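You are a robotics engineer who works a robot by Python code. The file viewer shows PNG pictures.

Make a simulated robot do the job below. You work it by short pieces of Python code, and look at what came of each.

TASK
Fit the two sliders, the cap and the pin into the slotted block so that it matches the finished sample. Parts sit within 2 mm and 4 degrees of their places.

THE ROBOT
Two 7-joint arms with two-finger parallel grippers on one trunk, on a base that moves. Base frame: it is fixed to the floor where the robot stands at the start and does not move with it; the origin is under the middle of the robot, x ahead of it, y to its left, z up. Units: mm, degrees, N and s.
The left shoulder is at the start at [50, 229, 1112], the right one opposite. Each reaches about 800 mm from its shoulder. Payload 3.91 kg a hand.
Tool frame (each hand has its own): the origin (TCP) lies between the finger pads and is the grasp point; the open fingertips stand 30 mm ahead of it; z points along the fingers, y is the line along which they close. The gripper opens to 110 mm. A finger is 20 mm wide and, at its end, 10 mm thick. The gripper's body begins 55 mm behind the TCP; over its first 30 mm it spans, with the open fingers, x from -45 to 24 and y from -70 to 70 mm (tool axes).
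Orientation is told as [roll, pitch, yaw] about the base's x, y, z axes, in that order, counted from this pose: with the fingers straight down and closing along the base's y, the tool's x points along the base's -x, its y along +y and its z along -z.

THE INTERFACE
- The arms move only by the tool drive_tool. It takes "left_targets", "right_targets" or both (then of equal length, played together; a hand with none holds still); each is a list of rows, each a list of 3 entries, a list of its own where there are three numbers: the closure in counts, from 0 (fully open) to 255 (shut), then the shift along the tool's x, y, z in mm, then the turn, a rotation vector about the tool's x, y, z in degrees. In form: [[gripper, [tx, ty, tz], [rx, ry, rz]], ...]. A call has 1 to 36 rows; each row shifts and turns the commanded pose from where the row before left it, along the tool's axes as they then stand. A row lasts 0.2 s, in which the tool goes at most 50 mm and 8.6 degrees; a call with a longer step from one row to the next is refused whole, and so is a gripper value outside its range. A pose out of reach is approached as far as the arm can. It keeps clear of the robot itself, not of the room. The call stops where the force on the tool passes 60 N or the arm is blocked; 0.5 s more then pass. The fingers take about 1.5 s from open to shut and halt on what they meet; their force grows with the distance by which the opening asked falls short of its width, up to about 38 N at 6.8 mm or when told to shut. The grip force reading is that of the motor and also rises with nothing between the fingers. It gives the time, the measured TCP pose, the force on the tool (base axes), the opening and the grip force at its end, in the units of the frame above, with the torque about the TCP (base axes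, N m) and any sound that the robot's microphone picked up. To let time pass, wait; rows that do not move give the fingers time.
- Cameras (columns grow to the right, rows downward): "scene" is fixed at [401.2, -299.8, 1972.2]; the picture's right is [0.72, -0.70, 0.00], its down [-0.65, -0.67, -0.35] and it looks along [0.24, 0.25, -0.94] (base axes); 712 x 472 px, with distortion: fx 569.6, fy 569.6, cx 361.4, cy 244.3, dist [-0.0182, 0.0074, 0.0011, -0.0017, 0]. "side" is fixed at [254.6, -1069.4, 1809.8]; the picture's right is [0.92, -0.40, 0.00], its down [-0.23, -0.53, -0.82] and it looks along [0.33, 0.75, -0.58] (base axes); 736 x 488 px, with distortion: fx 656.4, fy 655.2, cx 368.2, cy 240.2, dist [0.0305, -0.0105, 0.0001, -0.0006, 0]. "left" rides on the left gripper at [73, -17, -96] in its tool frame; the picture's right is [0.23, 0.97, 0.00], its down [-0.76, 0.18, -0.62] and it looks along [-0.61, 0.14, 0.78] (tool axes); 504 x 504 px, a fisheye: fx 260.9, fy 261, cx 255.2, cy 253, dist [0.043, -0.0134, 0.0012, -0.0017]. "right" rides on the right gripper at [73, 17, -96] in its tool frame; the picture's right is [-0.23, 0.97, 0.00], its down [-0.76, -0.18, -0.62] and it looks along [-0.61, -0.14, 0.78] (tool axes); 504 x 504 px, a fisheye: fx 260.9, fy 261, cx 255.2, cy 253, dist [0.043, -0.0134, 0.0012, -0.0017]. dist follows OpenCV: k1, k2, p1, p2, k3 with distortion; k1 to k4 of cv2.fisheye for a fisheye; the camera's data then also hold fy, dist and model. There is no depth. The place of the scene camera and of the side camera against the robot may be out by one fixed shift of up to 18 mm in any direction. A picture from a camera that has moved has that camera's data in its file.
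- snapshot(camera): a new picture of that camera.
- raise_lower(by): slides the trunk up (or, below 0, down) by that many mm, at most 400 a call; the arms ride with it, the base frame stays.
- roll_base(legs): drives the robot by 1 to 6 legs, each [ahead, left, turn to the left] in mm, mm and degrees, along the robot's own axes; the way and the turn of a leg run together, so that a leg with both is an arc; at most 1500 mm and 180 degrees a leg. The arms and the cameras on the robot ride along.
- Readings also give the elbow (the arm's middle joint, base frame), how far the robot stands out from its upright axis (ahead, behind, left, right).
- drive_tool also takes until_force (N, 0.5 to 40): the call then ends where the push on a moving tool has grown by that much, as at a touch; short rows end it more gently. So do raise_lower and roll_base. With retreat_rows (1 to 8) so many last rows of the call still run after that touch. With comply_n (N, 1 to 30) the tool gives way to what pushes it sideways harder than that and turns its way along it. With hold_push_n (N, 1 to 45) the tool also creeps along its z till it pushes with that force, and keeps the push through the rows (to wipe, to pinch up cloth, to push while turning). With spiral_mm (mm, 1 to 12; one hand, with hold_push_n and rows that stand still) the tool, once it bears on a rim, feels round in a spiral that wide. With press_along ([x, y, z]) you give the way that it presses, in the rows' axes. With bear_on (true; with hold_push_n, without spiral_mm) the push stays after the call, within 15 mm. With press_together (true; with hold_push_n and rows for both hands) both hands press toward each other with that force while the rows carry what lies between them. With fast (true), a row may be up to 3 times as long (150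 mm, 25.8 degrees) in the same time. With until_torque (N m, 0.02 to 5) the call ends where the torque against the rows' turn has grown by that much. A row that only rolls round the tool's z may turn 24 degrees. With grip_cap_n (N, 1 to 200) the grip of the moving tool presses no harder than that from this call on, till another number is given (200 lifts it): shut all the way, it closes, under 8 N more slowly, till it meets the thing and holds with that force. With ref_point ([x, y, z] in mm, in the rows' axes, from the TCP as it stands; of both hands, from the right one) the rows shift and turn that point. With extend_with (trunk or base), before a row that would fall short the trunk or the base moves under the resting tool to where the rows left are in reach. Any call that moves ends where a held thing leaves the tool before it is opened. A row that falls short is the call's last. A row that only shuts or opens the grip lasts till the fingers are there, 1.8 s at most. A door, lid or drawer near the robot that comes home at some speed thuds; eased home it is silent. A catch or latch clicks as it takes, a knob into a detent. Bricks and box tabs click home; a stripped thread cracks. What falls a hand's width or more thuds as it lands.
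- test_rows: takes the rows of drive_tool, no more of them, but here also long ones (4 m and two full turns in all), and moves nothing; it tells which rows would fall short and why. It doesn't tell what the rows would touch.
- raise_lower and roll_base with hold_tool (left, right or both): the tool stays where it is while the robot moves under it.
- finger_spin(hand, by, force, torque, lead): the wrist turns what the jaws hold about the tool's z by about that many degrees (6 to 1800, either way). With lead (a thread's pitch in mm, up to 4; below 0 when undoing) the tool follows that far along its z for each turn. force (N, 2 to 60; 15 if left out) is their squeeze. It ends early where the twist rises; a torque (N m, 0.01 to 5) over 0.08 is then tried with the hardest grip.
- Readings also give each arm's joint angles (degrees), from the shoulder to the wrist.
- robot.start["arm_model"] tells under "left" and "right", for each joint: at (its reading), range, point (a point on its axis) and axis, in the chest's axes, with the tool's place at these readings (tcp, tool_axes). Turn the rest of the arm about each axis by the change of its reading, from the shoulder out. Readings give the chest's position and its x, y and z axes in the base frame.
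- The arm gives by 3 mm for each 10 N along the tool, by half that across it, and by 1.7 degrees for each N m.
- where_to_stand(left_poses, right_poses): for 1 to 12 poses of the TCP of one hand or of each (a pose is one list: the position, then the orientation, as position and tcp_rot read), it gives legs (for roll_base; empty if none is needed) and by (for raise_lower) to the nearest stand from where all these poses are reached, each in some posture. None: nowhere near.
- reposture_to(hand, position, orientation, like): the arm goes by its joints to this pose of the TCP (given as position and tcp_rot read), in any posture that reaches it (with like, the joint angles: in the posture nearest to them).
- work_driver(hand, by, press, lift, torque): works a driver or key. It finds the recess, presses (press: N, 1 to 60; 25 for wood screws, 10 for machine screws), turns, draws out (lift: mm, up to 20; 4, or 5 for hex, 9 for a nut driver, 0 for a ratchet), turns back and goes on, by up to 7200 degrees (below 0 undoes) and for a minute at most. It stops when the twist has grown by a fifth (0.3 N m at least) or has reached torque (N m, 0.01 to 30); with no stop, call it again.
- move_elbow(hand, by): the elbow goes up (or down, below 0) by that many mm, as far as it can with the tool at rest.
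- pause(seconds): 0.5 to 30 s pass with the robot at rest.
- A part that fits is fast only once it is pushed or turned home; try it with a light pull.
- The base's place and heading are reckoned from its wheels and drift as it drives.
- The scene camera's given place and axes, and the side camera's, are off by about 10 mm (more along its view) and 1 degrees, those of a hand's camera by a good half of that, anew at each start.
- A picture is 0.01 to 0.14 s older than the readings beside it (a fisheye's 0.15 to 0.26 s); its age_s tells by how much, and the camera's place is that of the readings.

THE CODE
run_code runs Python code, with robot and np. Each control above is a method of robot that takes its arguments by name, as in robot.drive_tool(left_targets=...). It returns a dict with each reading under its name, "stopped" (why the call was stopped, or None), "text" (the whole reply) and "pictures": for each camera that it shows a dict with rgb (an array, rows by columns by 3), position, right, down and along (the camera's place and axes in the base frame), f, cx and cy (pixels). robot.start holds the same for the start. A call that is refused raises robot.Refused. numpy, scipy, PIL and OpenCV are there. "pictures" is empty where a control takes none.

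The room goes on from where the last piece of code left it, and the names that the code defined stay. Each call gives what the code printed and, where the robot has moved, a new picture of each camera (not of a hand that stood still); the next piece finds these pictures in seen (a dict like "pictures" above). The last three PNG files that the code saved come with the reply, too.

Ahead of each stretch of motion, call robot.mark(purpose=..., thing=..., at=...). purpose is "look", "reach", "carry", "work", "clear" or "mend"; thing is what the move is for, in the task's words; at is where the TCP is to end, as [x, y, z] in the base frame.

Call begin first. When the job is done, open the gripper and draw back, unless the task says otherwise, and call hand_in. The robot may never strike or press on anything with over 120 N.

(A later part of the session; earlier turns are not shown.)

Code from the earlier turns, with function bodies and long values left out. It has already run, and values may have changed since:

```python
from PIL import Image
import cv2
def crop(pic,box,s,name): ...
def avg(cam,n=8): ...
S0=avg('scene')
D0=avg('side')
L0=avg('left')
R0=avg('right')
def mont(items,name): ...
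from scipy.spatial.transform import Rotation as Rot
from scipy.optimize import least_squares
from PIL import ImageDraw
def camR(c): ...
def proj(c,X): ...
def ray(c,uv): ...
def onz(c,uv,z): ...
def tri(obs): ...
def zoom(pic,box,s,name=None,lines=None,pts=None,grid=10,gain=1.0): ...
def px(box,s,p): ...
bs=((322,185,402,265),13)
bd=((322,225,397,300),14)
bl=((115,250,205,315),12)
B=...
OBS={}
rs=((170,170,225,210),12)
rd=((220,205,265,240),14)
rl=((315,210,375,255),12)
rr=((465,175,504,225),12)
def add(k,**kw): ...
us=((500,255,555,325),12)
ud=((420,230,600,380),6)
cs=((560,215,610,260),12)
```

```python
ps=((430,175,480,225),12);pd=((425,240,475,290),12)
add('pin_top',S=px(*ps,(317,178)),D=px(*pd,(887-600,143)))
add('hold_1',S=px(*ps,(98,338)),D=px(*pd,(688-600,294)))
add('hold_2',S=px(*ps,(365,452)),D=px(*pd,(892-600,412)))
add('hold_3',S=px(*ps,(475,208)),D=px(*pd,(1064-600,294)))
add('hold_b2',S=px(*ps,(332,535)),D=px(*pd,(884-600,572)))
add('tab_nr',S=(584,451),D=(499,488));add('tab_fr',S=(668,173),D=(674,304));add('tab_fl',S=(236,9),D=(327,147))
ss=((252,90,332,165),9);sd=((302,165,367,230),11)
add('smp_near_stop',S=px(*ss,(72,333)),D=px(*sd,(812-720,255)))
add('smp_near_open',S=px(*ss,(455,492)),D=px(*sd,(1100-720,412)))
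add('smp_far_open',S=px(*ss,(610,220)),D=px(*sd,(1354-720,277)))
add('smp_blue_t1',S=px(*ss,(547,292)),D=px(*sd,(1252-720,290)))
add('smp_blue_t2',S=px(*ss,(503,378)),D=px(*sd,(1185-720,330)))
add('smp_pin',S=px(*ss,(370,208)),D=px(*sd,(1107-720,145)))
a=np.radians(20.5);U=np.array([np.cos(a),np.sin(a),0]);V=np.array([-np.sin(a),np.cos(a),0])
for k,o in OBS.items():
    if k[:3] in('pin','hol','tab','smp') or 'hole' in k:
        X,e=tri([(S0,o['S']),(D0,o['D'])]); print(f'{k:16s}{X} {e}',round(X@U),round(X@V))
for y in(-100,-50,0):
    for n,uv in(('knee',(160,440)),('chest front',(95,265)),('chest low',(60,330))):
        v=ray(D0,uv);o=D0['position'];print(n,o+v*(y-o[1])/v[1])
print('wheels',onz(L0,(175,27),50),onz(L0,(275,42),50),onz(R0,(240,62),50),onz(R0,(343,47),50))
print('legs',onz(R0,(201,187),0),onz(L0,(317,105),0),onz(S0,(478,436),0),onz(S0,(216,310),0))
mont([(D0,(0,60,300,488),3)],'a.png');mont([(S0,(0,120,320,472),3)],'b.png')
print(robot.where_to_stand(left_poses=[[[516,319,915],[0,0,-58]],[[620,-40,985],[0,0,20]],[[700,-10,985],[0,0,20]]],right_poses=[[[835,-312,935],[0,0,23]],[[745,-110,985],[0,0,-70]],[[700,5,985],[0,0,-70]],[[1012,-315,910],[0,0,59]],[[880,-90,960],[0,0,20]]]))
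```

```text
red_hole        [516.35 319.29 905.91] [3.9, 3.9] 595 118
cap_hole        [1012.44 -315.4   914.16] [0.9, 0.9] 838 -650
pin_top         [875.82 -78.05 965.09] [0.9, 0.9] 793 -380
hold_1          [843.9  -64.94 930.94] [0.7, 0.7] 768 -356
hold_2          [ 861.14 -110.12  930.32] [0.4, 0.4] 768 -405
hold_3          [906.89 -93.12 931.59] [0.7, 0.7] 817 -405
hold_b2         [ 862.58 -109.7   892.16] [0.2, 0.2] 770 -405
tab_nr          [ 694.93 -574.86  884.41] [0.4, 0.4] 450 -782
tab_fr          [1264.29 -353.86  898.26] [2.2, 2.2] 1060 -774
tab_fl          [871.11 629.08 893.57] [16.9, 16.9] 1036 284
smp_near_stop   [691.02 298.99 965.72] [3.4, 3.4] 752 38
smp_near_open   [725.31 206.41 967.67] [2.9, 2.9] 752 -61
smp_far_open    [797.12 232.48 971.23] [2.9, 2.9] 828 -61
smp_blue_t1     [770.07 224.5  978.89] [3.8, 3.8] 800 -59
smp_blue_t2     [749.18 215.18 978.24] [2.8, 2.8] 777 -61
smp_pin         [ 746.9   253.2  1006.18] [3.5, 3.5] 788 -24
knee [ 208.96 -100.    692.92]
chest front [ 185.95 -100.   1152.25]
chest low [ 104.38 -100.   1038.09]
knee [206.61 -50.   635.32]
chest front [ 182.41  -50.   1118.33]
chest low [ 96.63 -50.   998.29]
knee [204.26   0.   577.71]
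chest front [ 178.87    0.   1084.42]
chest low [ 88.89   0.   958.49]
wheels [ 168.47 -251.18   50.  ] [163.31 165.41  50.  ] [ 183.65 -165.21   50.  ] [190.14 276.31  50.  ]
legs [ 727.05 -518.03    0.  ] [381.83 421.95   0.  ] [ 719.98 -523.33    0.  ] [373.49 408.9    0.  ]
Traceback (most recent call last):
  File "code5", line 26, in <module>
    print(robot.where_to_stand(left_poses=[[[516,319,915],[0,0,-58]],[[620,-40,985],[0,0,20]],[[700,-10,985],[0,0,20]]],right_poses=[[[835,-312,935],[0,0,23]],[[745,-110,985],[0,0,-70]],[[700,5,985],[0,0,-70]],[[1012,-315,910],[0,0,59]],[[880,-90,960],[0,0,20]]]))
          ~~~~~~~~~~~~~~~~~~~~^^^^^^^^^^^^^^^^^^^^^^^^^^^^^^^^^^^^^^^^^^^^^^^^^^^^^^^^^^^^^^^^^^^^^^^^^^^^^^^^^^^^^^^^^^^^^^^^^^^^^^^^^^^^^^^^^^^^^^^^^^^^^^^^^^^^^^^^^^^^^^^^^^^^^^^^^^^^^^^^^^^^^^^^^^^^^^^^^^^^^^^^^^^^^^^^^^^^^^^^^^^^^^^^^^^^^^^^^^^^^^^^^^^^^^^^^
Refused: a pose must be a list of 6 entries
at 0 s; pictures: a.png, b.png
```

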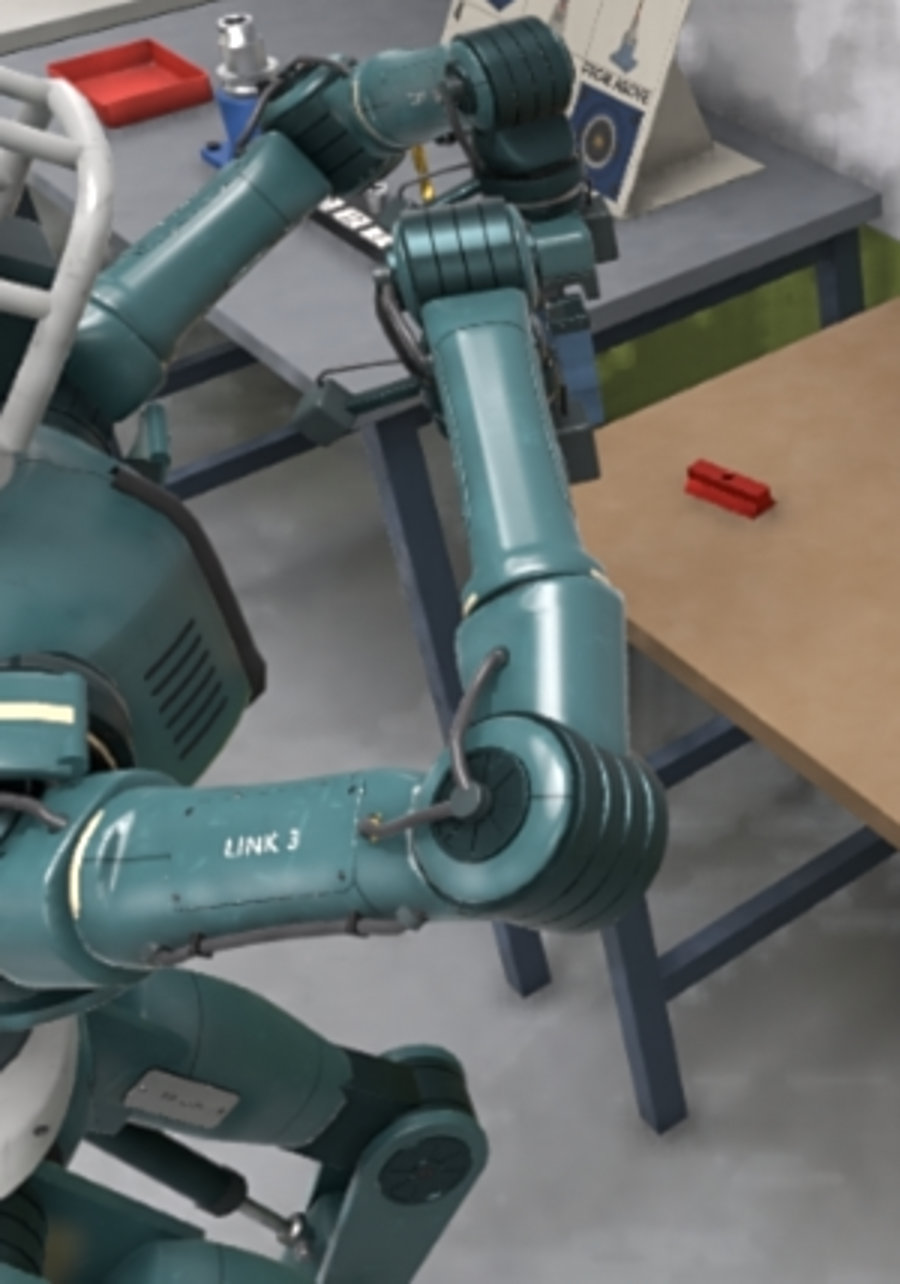

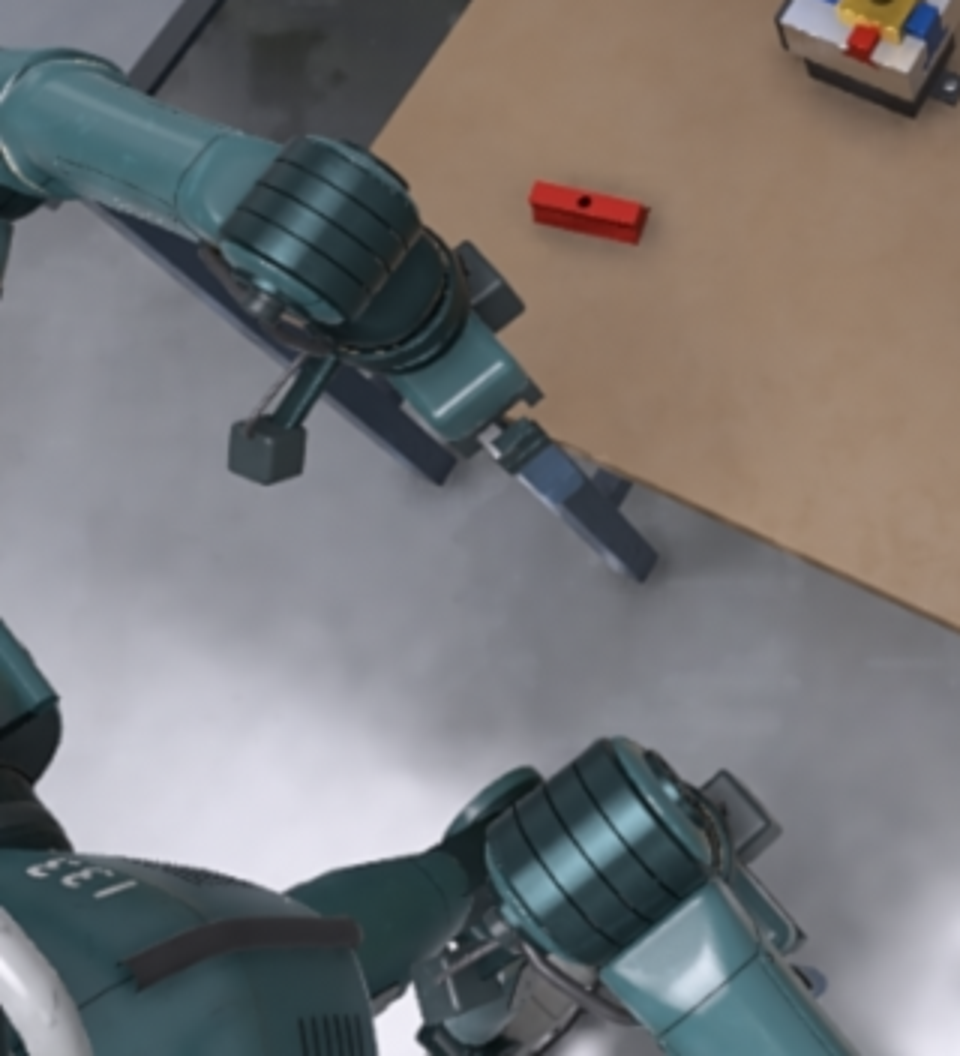

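```python
AM=robot.start['arm_model']
R_0=np.diag([-1.,1,-1])
def Rtool(rpy): return Rot.from_euler('xyz',rpy,degrees=True).as_matrix()@R_0
def rpy_of(R): return Rot.from_matrix(R@R_0.T).as_euler('xyz',degrees=True)
def fk(h,q):
    m=AM[h];R=np.eye(3);t=np.zeros(3);pts=[]
    for i in range(7):
        p=np.array(m['point'][i]);ax=np.array(m['axis'][i]);ax/=np.linalg.norm(ax)
        pts.append(R@p+t)
        Ri=Rot.from_rotvec(ax*np.radians(q[i]-m['at'][i])).as_matrix();t=t+R@(p-Ri@p);R=R@Ri
    return R@np.array(m['tcp'])+t,R@np.array(m['tool_axes']).T,pts
def ik(h,p,R,q0=None):
    m=AM[h];q0=np.array(m['at'] if q0 is None else q0);lo,hi=np.array(m['range']).T
    def f(q):
        a,b,pts=fk(h,q);return np.r_[a-p,300*Rot.from_matrix(b@R.T).as_rotvec(),0.02*(q-q0)]
    s=least_squares(f,np.clip(q0,lo+1,hi-1),bounds=(lo,hi));return s.x,np.linalg.norm(s.fun[:6]),fk(h,s.x)[2][3]
base=215*U-335*V+[0,0,1113];Rb=np.c_[U,V,[0,0,1]]
for h,p,y in(('right',[835,-312,940],23),('right',[745,-110,985],-70),('right',[700,5,985],-70),('right',[1012,-315,925],-30),('right',[876,-78,975],-70),('left',[516,319,920],122),('left',[620,-40,985],200),('left',[705,-15,985],200)):
    print(h,p,y,*ik(h,Rb.T@(np.array(p)-base),Rb.T@Rtool([0,0,y])))
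print(robot.where_to_stand(left_poses=[[516,319,915,0,0,122],[620,-40,985,0,0,-160],[700,-10,985,0,0,-160]],right_poses=[[835,-312,935,0,0,23],[745,-110,985,0,0,-70],[700,5,985,0,0,-70],[1012,-315,920,0,0,-30],[880,-90,960,0,0,-70]])['text'])
for uv in((160,298),(250,252),(350,203),(450,145)): X=onz(R0,uv,880);print(X@U,X@V)
for uv in((50,203),(150,176),(300,155),(436,150)): X=onz(L0,uv,880);print(X@U,X@V)
```

```text
right [835, -312, 940] 23 [  87.43   53.44  -83.59  103.6   -90.47   94.58 -132.44] 0.006353164744330308 [ 250.53 -466.1    -6.75]
right [745, -110, 985] -70 [ 95.91  19.19 -86.23  93.66 -84.05  95.32 -14.56] 0.009222702155086393 [ 347.58 -311.97   32.14]
right [700, 5, 985] -70 [ 98.48  -3.03 -89.34  73.59 -81.94  92.58 -12.65] 0.009561290414212756 [ 355.06 -192.62   45.72]
right [1012, -315, 925] -30 [  90.11   30.59  -89.75   44.95  -90.16   90.27 -115.13] 0.021710825877855052 [ 327.02 -369.48    0.62]
right [876, -78, 975] -70 [ 95.38   7.36 -89.48  53.9  -86.4   94.11 -42.8 ] 0.011691815451667961 [ 358.59 -248.82   29.25]
left [516, 319, 920] 122 [ 92.49  86.05 -93.15 106.05 -90.03  89.31 -58.5 ] 0.009387753676738234 [ 91.35 536.88   0.7 ]
left [620, -40, 985] 200 [ 111.64   31.75 -100.61  119.49  -73.42   82.1    84.37] 0.025583808144296488 [306.01 375.37  97.63]
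left [705, -15, 985] 200 [105.92  26.9  -98.53  99.61 -76.22  86.53  70.73] 0.02162296986644393 [325.3  351.54  75.45]
legs: [[375.0, -150.0, 0.0], [0.0, 0.0, 30.0]]
by: -100.0
428.0053483262109 -607.7520755925505
431.76850704157863 -367.97229642330353
437.84694483821147 -173.91265861846537
427.55525841529965 29.955254176966875
458.7848041283133 -393.7650958095405
456.0381333345682 -173.2386733496836
457.13746789592176 49.04830558570201
454.91627954846984 270.2498832614798
at 0 s; pictures: scene, side
```

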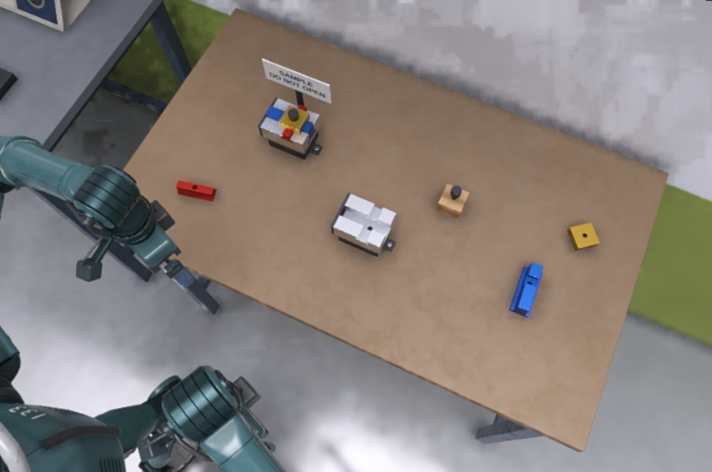

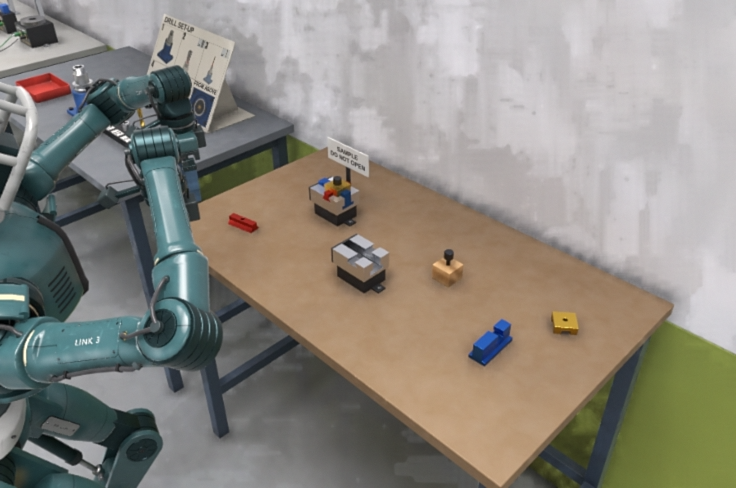

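```python
tgt=212*U-345*V;th=np.radians(20.5)
leg=Rot.from_euler('z',-th/2).apply(tgt)/(np.sin(th/2)/(th/2));print(tgt,leg)
robot.mark(purpose='reach',thing='blue slider',at=[835,-312,945])
r=robot.roll_base(legs=[[float(leg[0]),float(leg[1]),20.5]]);print(r['text']);last=r
```

```text
[ 319.4  -248.91    0.  ] [ 271.45 -303.39    0.  ]
t: 3.3
left_position: [637.6, 24.8, 1140.7]
left_tcp_rot: [0.0, -0.1, 21.1]
left_contact_force: [-0.4, -0.5, -0.5]
left_ft_torque: [-0.02, -0.01, 0.0]
left_finger_gap: 110.1
left_grasp_force: 0.0
left_joint angles: [111.2, 36.0, -75.5, 101.6, -66.2, 111.8, -107.5]
left_elbow: [452.4, 226.8, 1209.7]
right_position: [671.4, -259.0, 1153.0]
right_tcp_rot: [0.2, 0.0, 21.0]
right_contact_force: [-0.6, 0.9, 0.1]
right_ft_torque: [-0.03, 0.01, -0.02]
right_finger_gap: 109.8
right_grasp_force: 0.1
right_joint angles: [109.6, 37.6, -65.5, 113.1, -58.7, 115.2, -93.8]
right_elbow: [735.9, -519.7, 1204.0]
trunk travel left (down, up): [-332.0, 171.0]
robot x, y, heading: [320.1, -246.0, 21.0]
stands out: [438.0, 295.0, 462.0, 472.0]
chest position: [319.6, -244.9, 1111.7]
chest axes: [[0.9336, 0.3582, 0.0004], [-0.3582, 0.9336, -0.0003], [-0.0005, 0.0002, 1.0]]
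at 3 s; pictures: scene, right, left, side
```

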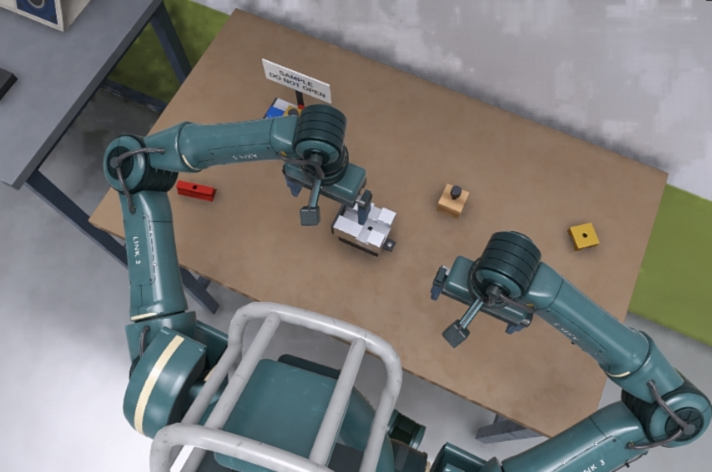

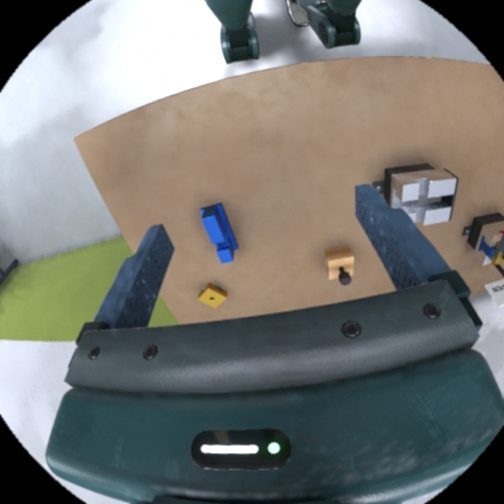

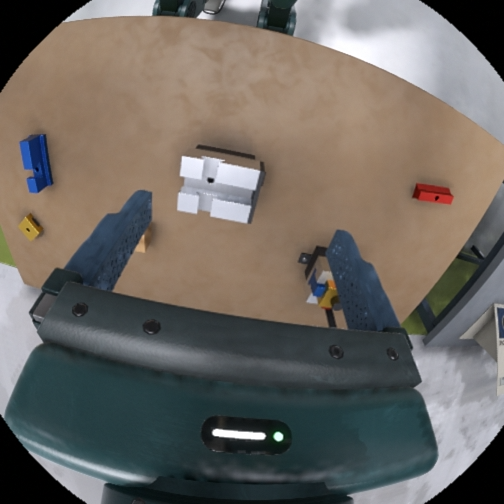

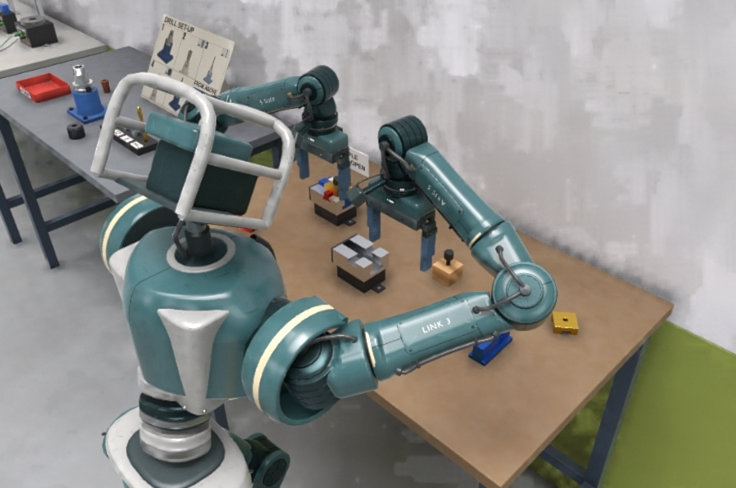

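```python
VW={'S0':S0,'D0':D0,'L0':L0,'R0':R0}
for k,c in(('S0','scene'),('D0','side'),('L0','left'),('R0','right')): VW[k]['cam']=c
def grab(name,cam,n=10):
    q=avg(cam,n);q['cam']=cam
    for h in('left','right'):
        q[h+'_p']=np.array(last[h+'_position']);q[h+'_R']=Rtool(last[h+'_tcp_rot']);q[h+'_gap']=last[h+'_finger_gap']
    VW[name]=q;return q
L1=grab('L1','left');R1=grab('R1','right');S1=grab('S1','scene',3);D1=grab('D1','side',3)
for q,h in((L1,'left'),(R1,'right')):
    print(q[h+'_R'].T@(q['position']-q[h+'_p']));
    with np.printoptions(precision=4):print(camR(q)@q[h+'_R'])
zoom(L1,(170,135,275,230),10,'a.png');zoom(R1,(368,155,468,235),11,'b.png')
mont([(R1,(190,195,250,315),8),(L1,(10,125,60,245),8),(R1,(318,240,363,290),8)],'c.png')
```

```text
[ 73.13 -17.17 -95.73]
[[ 0.2261  0.9741  0.0014]
 [-0.7622  0.1778 -0.6224]
 [-0.6065  0.1396  0.7827]]
[ 70.08  17.27 -94.74]
[[-0.2281  0.9736  0.0015]
 [-0.7616 -0.1775 -0.6233]
 [-0.6066 -0.1433  0.782 ]]
at 3 s; pictures: a.png, b.png, c.png
```

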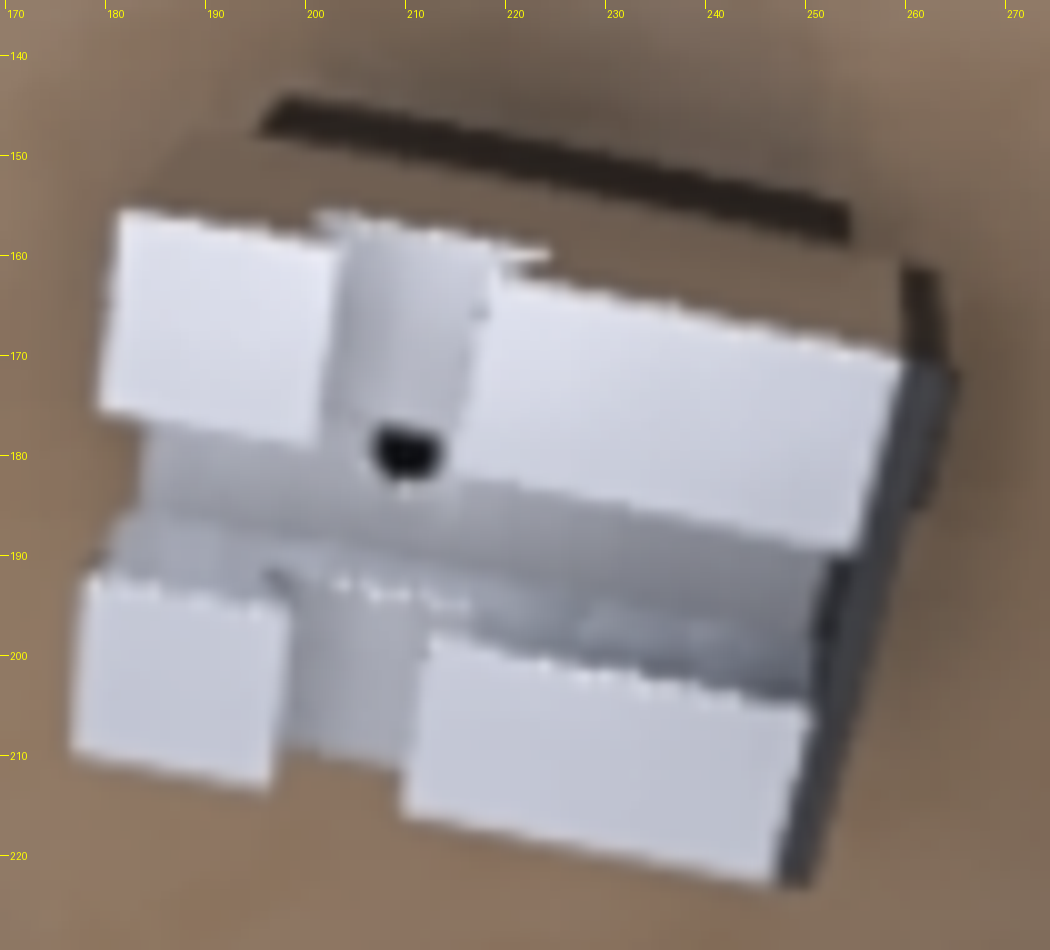

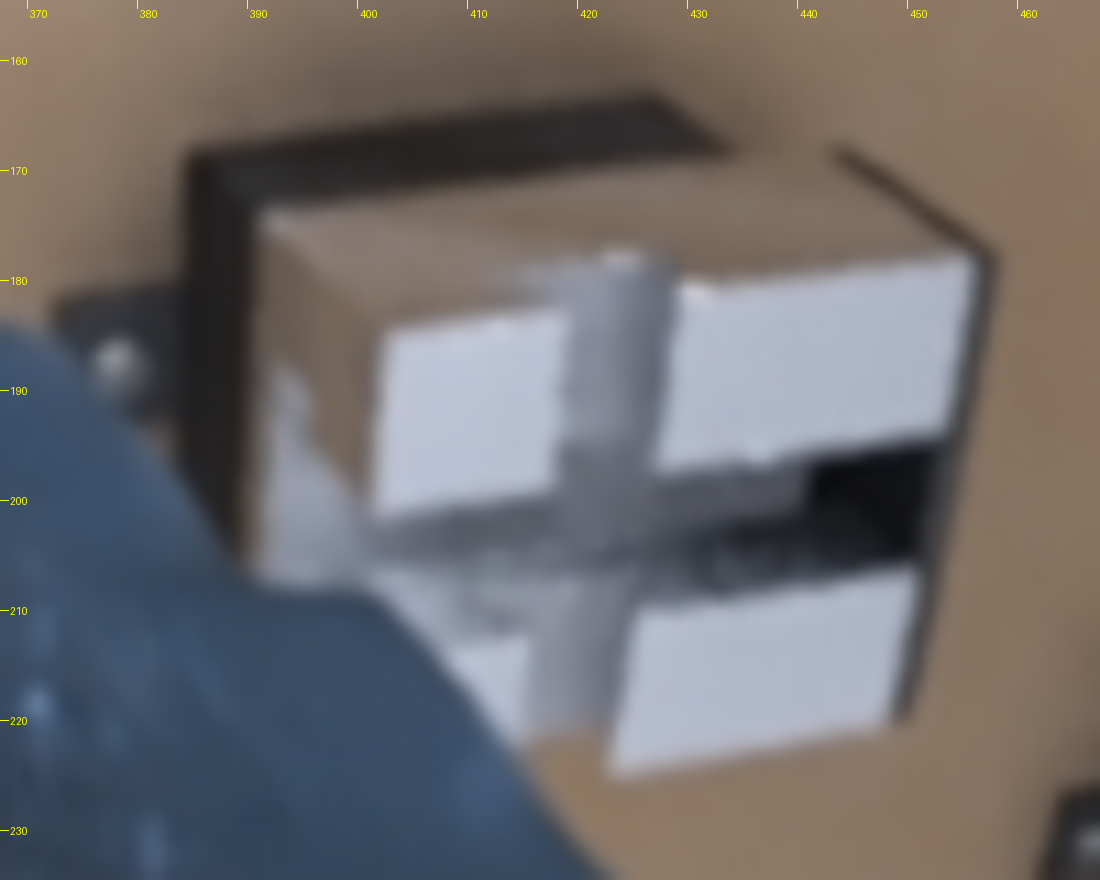

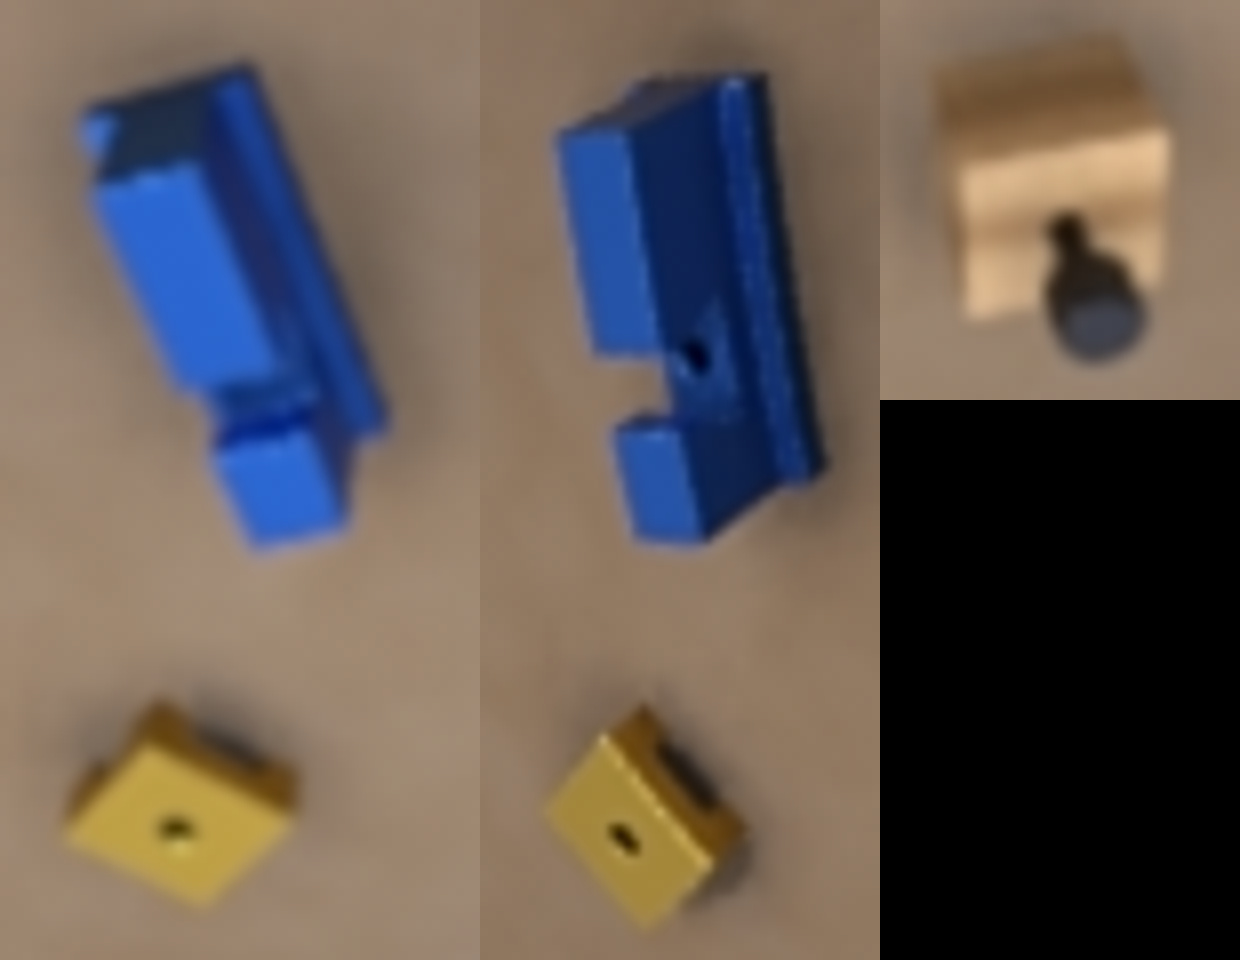

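```python
mont([(R1,(70,215,190,345),6),(R1,(345,175,475,305),6)],'a.png')
mont([(D1,(285,140,445,280),7)],'b.png')
mont([(L1,(405,175,460,215),12),(R1,(458,205,504,275),12)],'c.png')
```

```text
at 3 s; pictures: a.png, b.png, c.png
```

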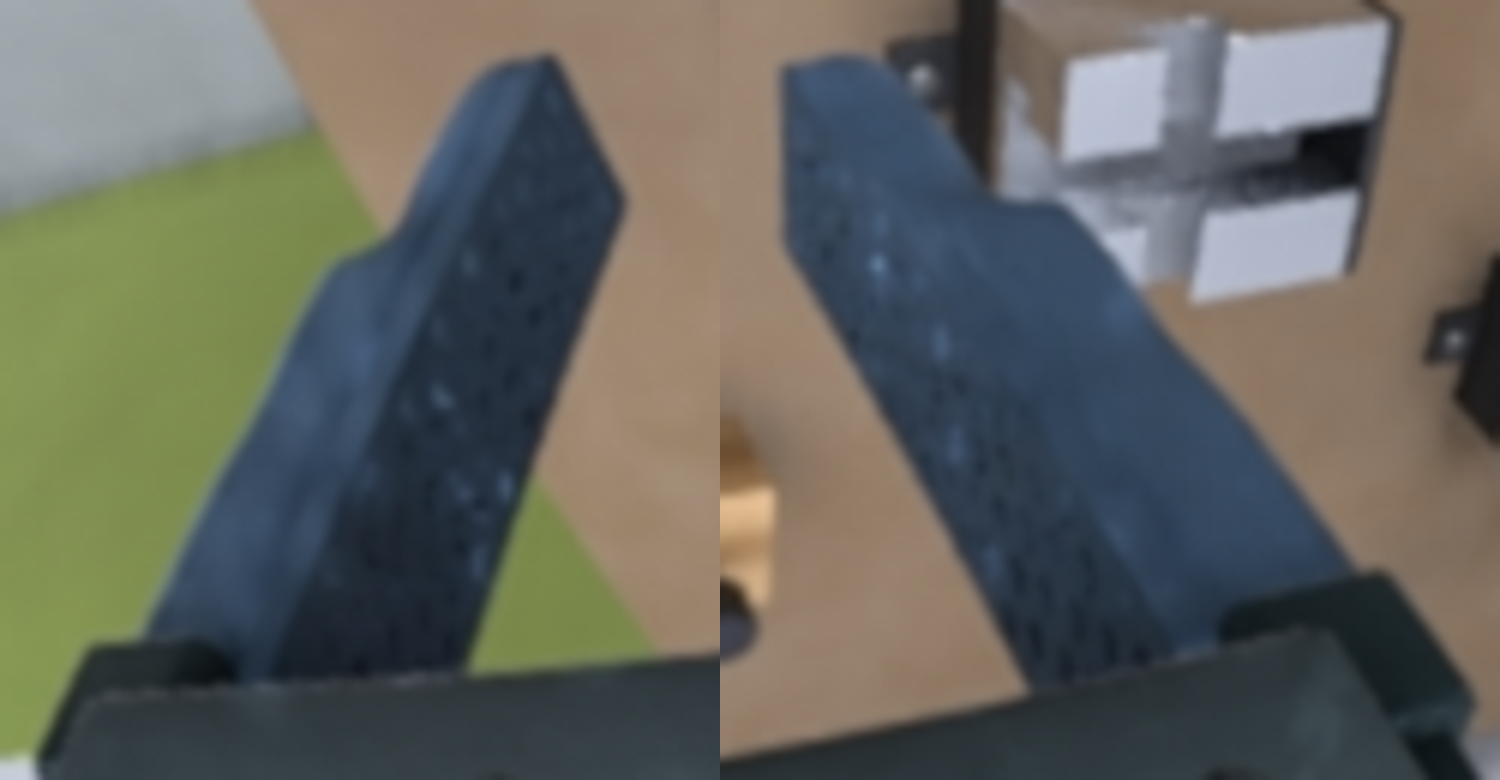

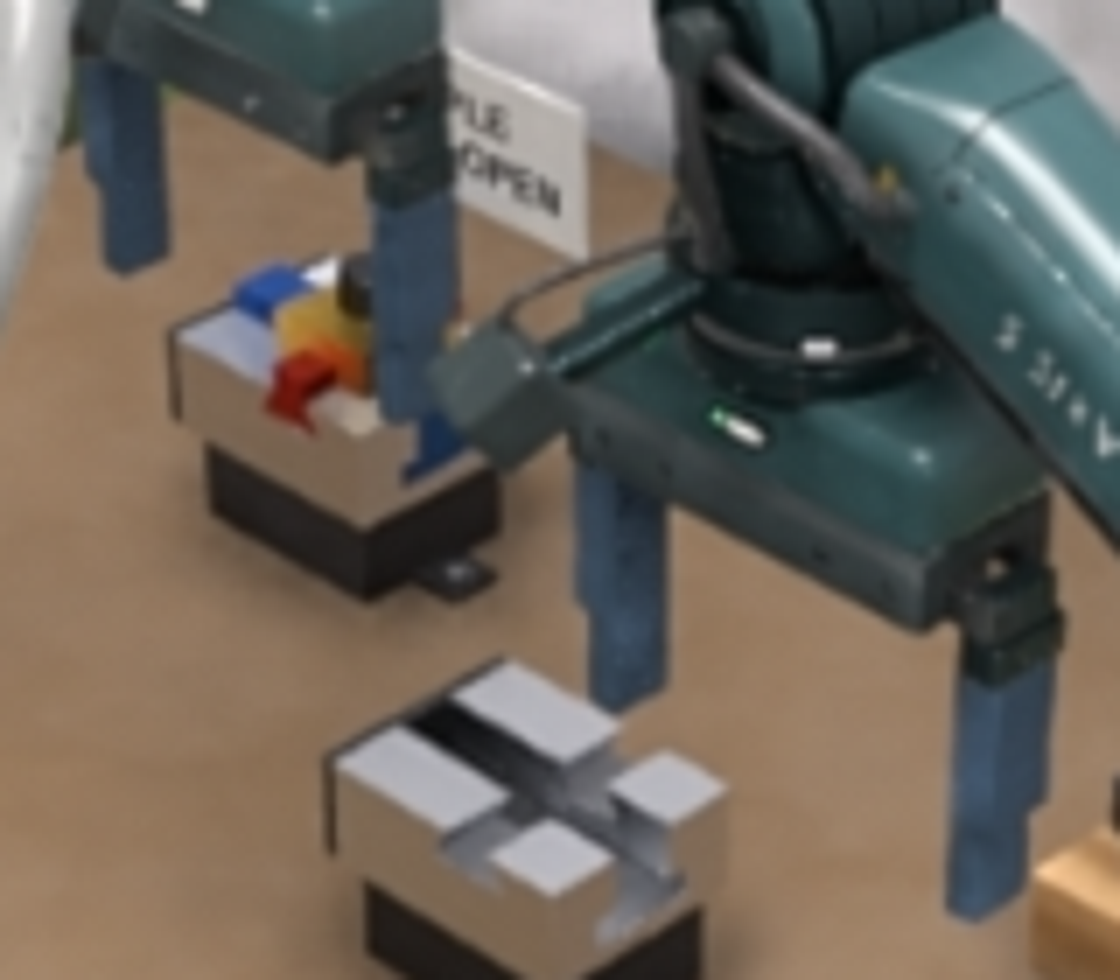

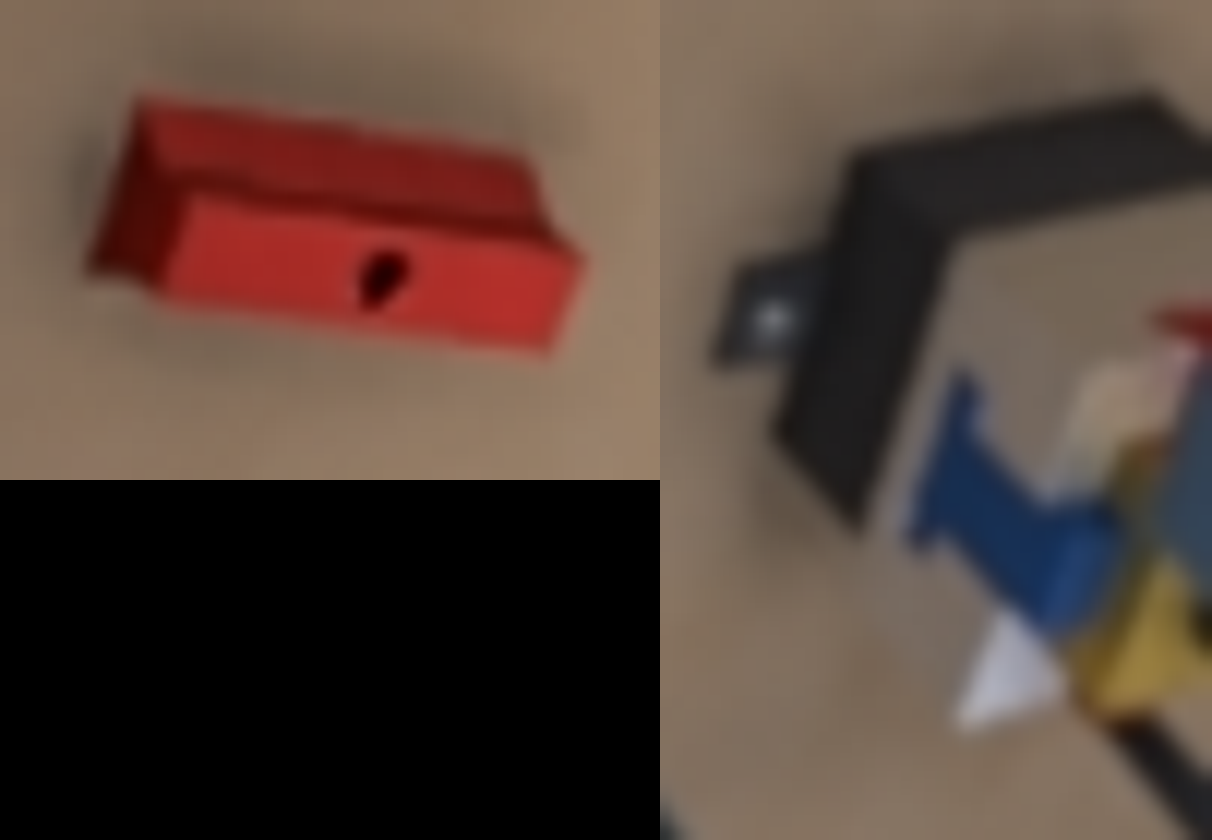

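```python
r=robot.snapshot(camera='right');print(r.keys());print(r['text'])
for h in('left','right'):
    q=robot.start['pictures'][h];Rt=Rtool(robot.start[h+'_tcp_rot'])
    with np.printoptions(precision=4):print(Rt.T@(q['position']-robot.start[h+'_position']),camR(q)@Rt)
mont([(L1,(60,180,170,295),6),(L1,(315,220,425,340),6)],'a.png')
mont([(S1,(280,160,385,235),7),(S1,(422,250,540,350),6)],'b.png')
```

```text
dict_keys(['stopped', 'text', 'taken', 'pictures'])
taken
[ 73.8313 -18.0385 -95.8687] [[ 0.2269  0.9739 -0.0015]
 [-0.7611  0.1764 -0.6242]
 [-0.6077  0.1427  0.7813]]
[ 73.6     19.9689 -96.7653] [[-0.2268  0.974  -0.0005]
 [-0.7612 -0.1775 -0.6238]
 [-0.6076 -0.1411  0.7816]]
at 3 s; pictures: a.png, b.png
```

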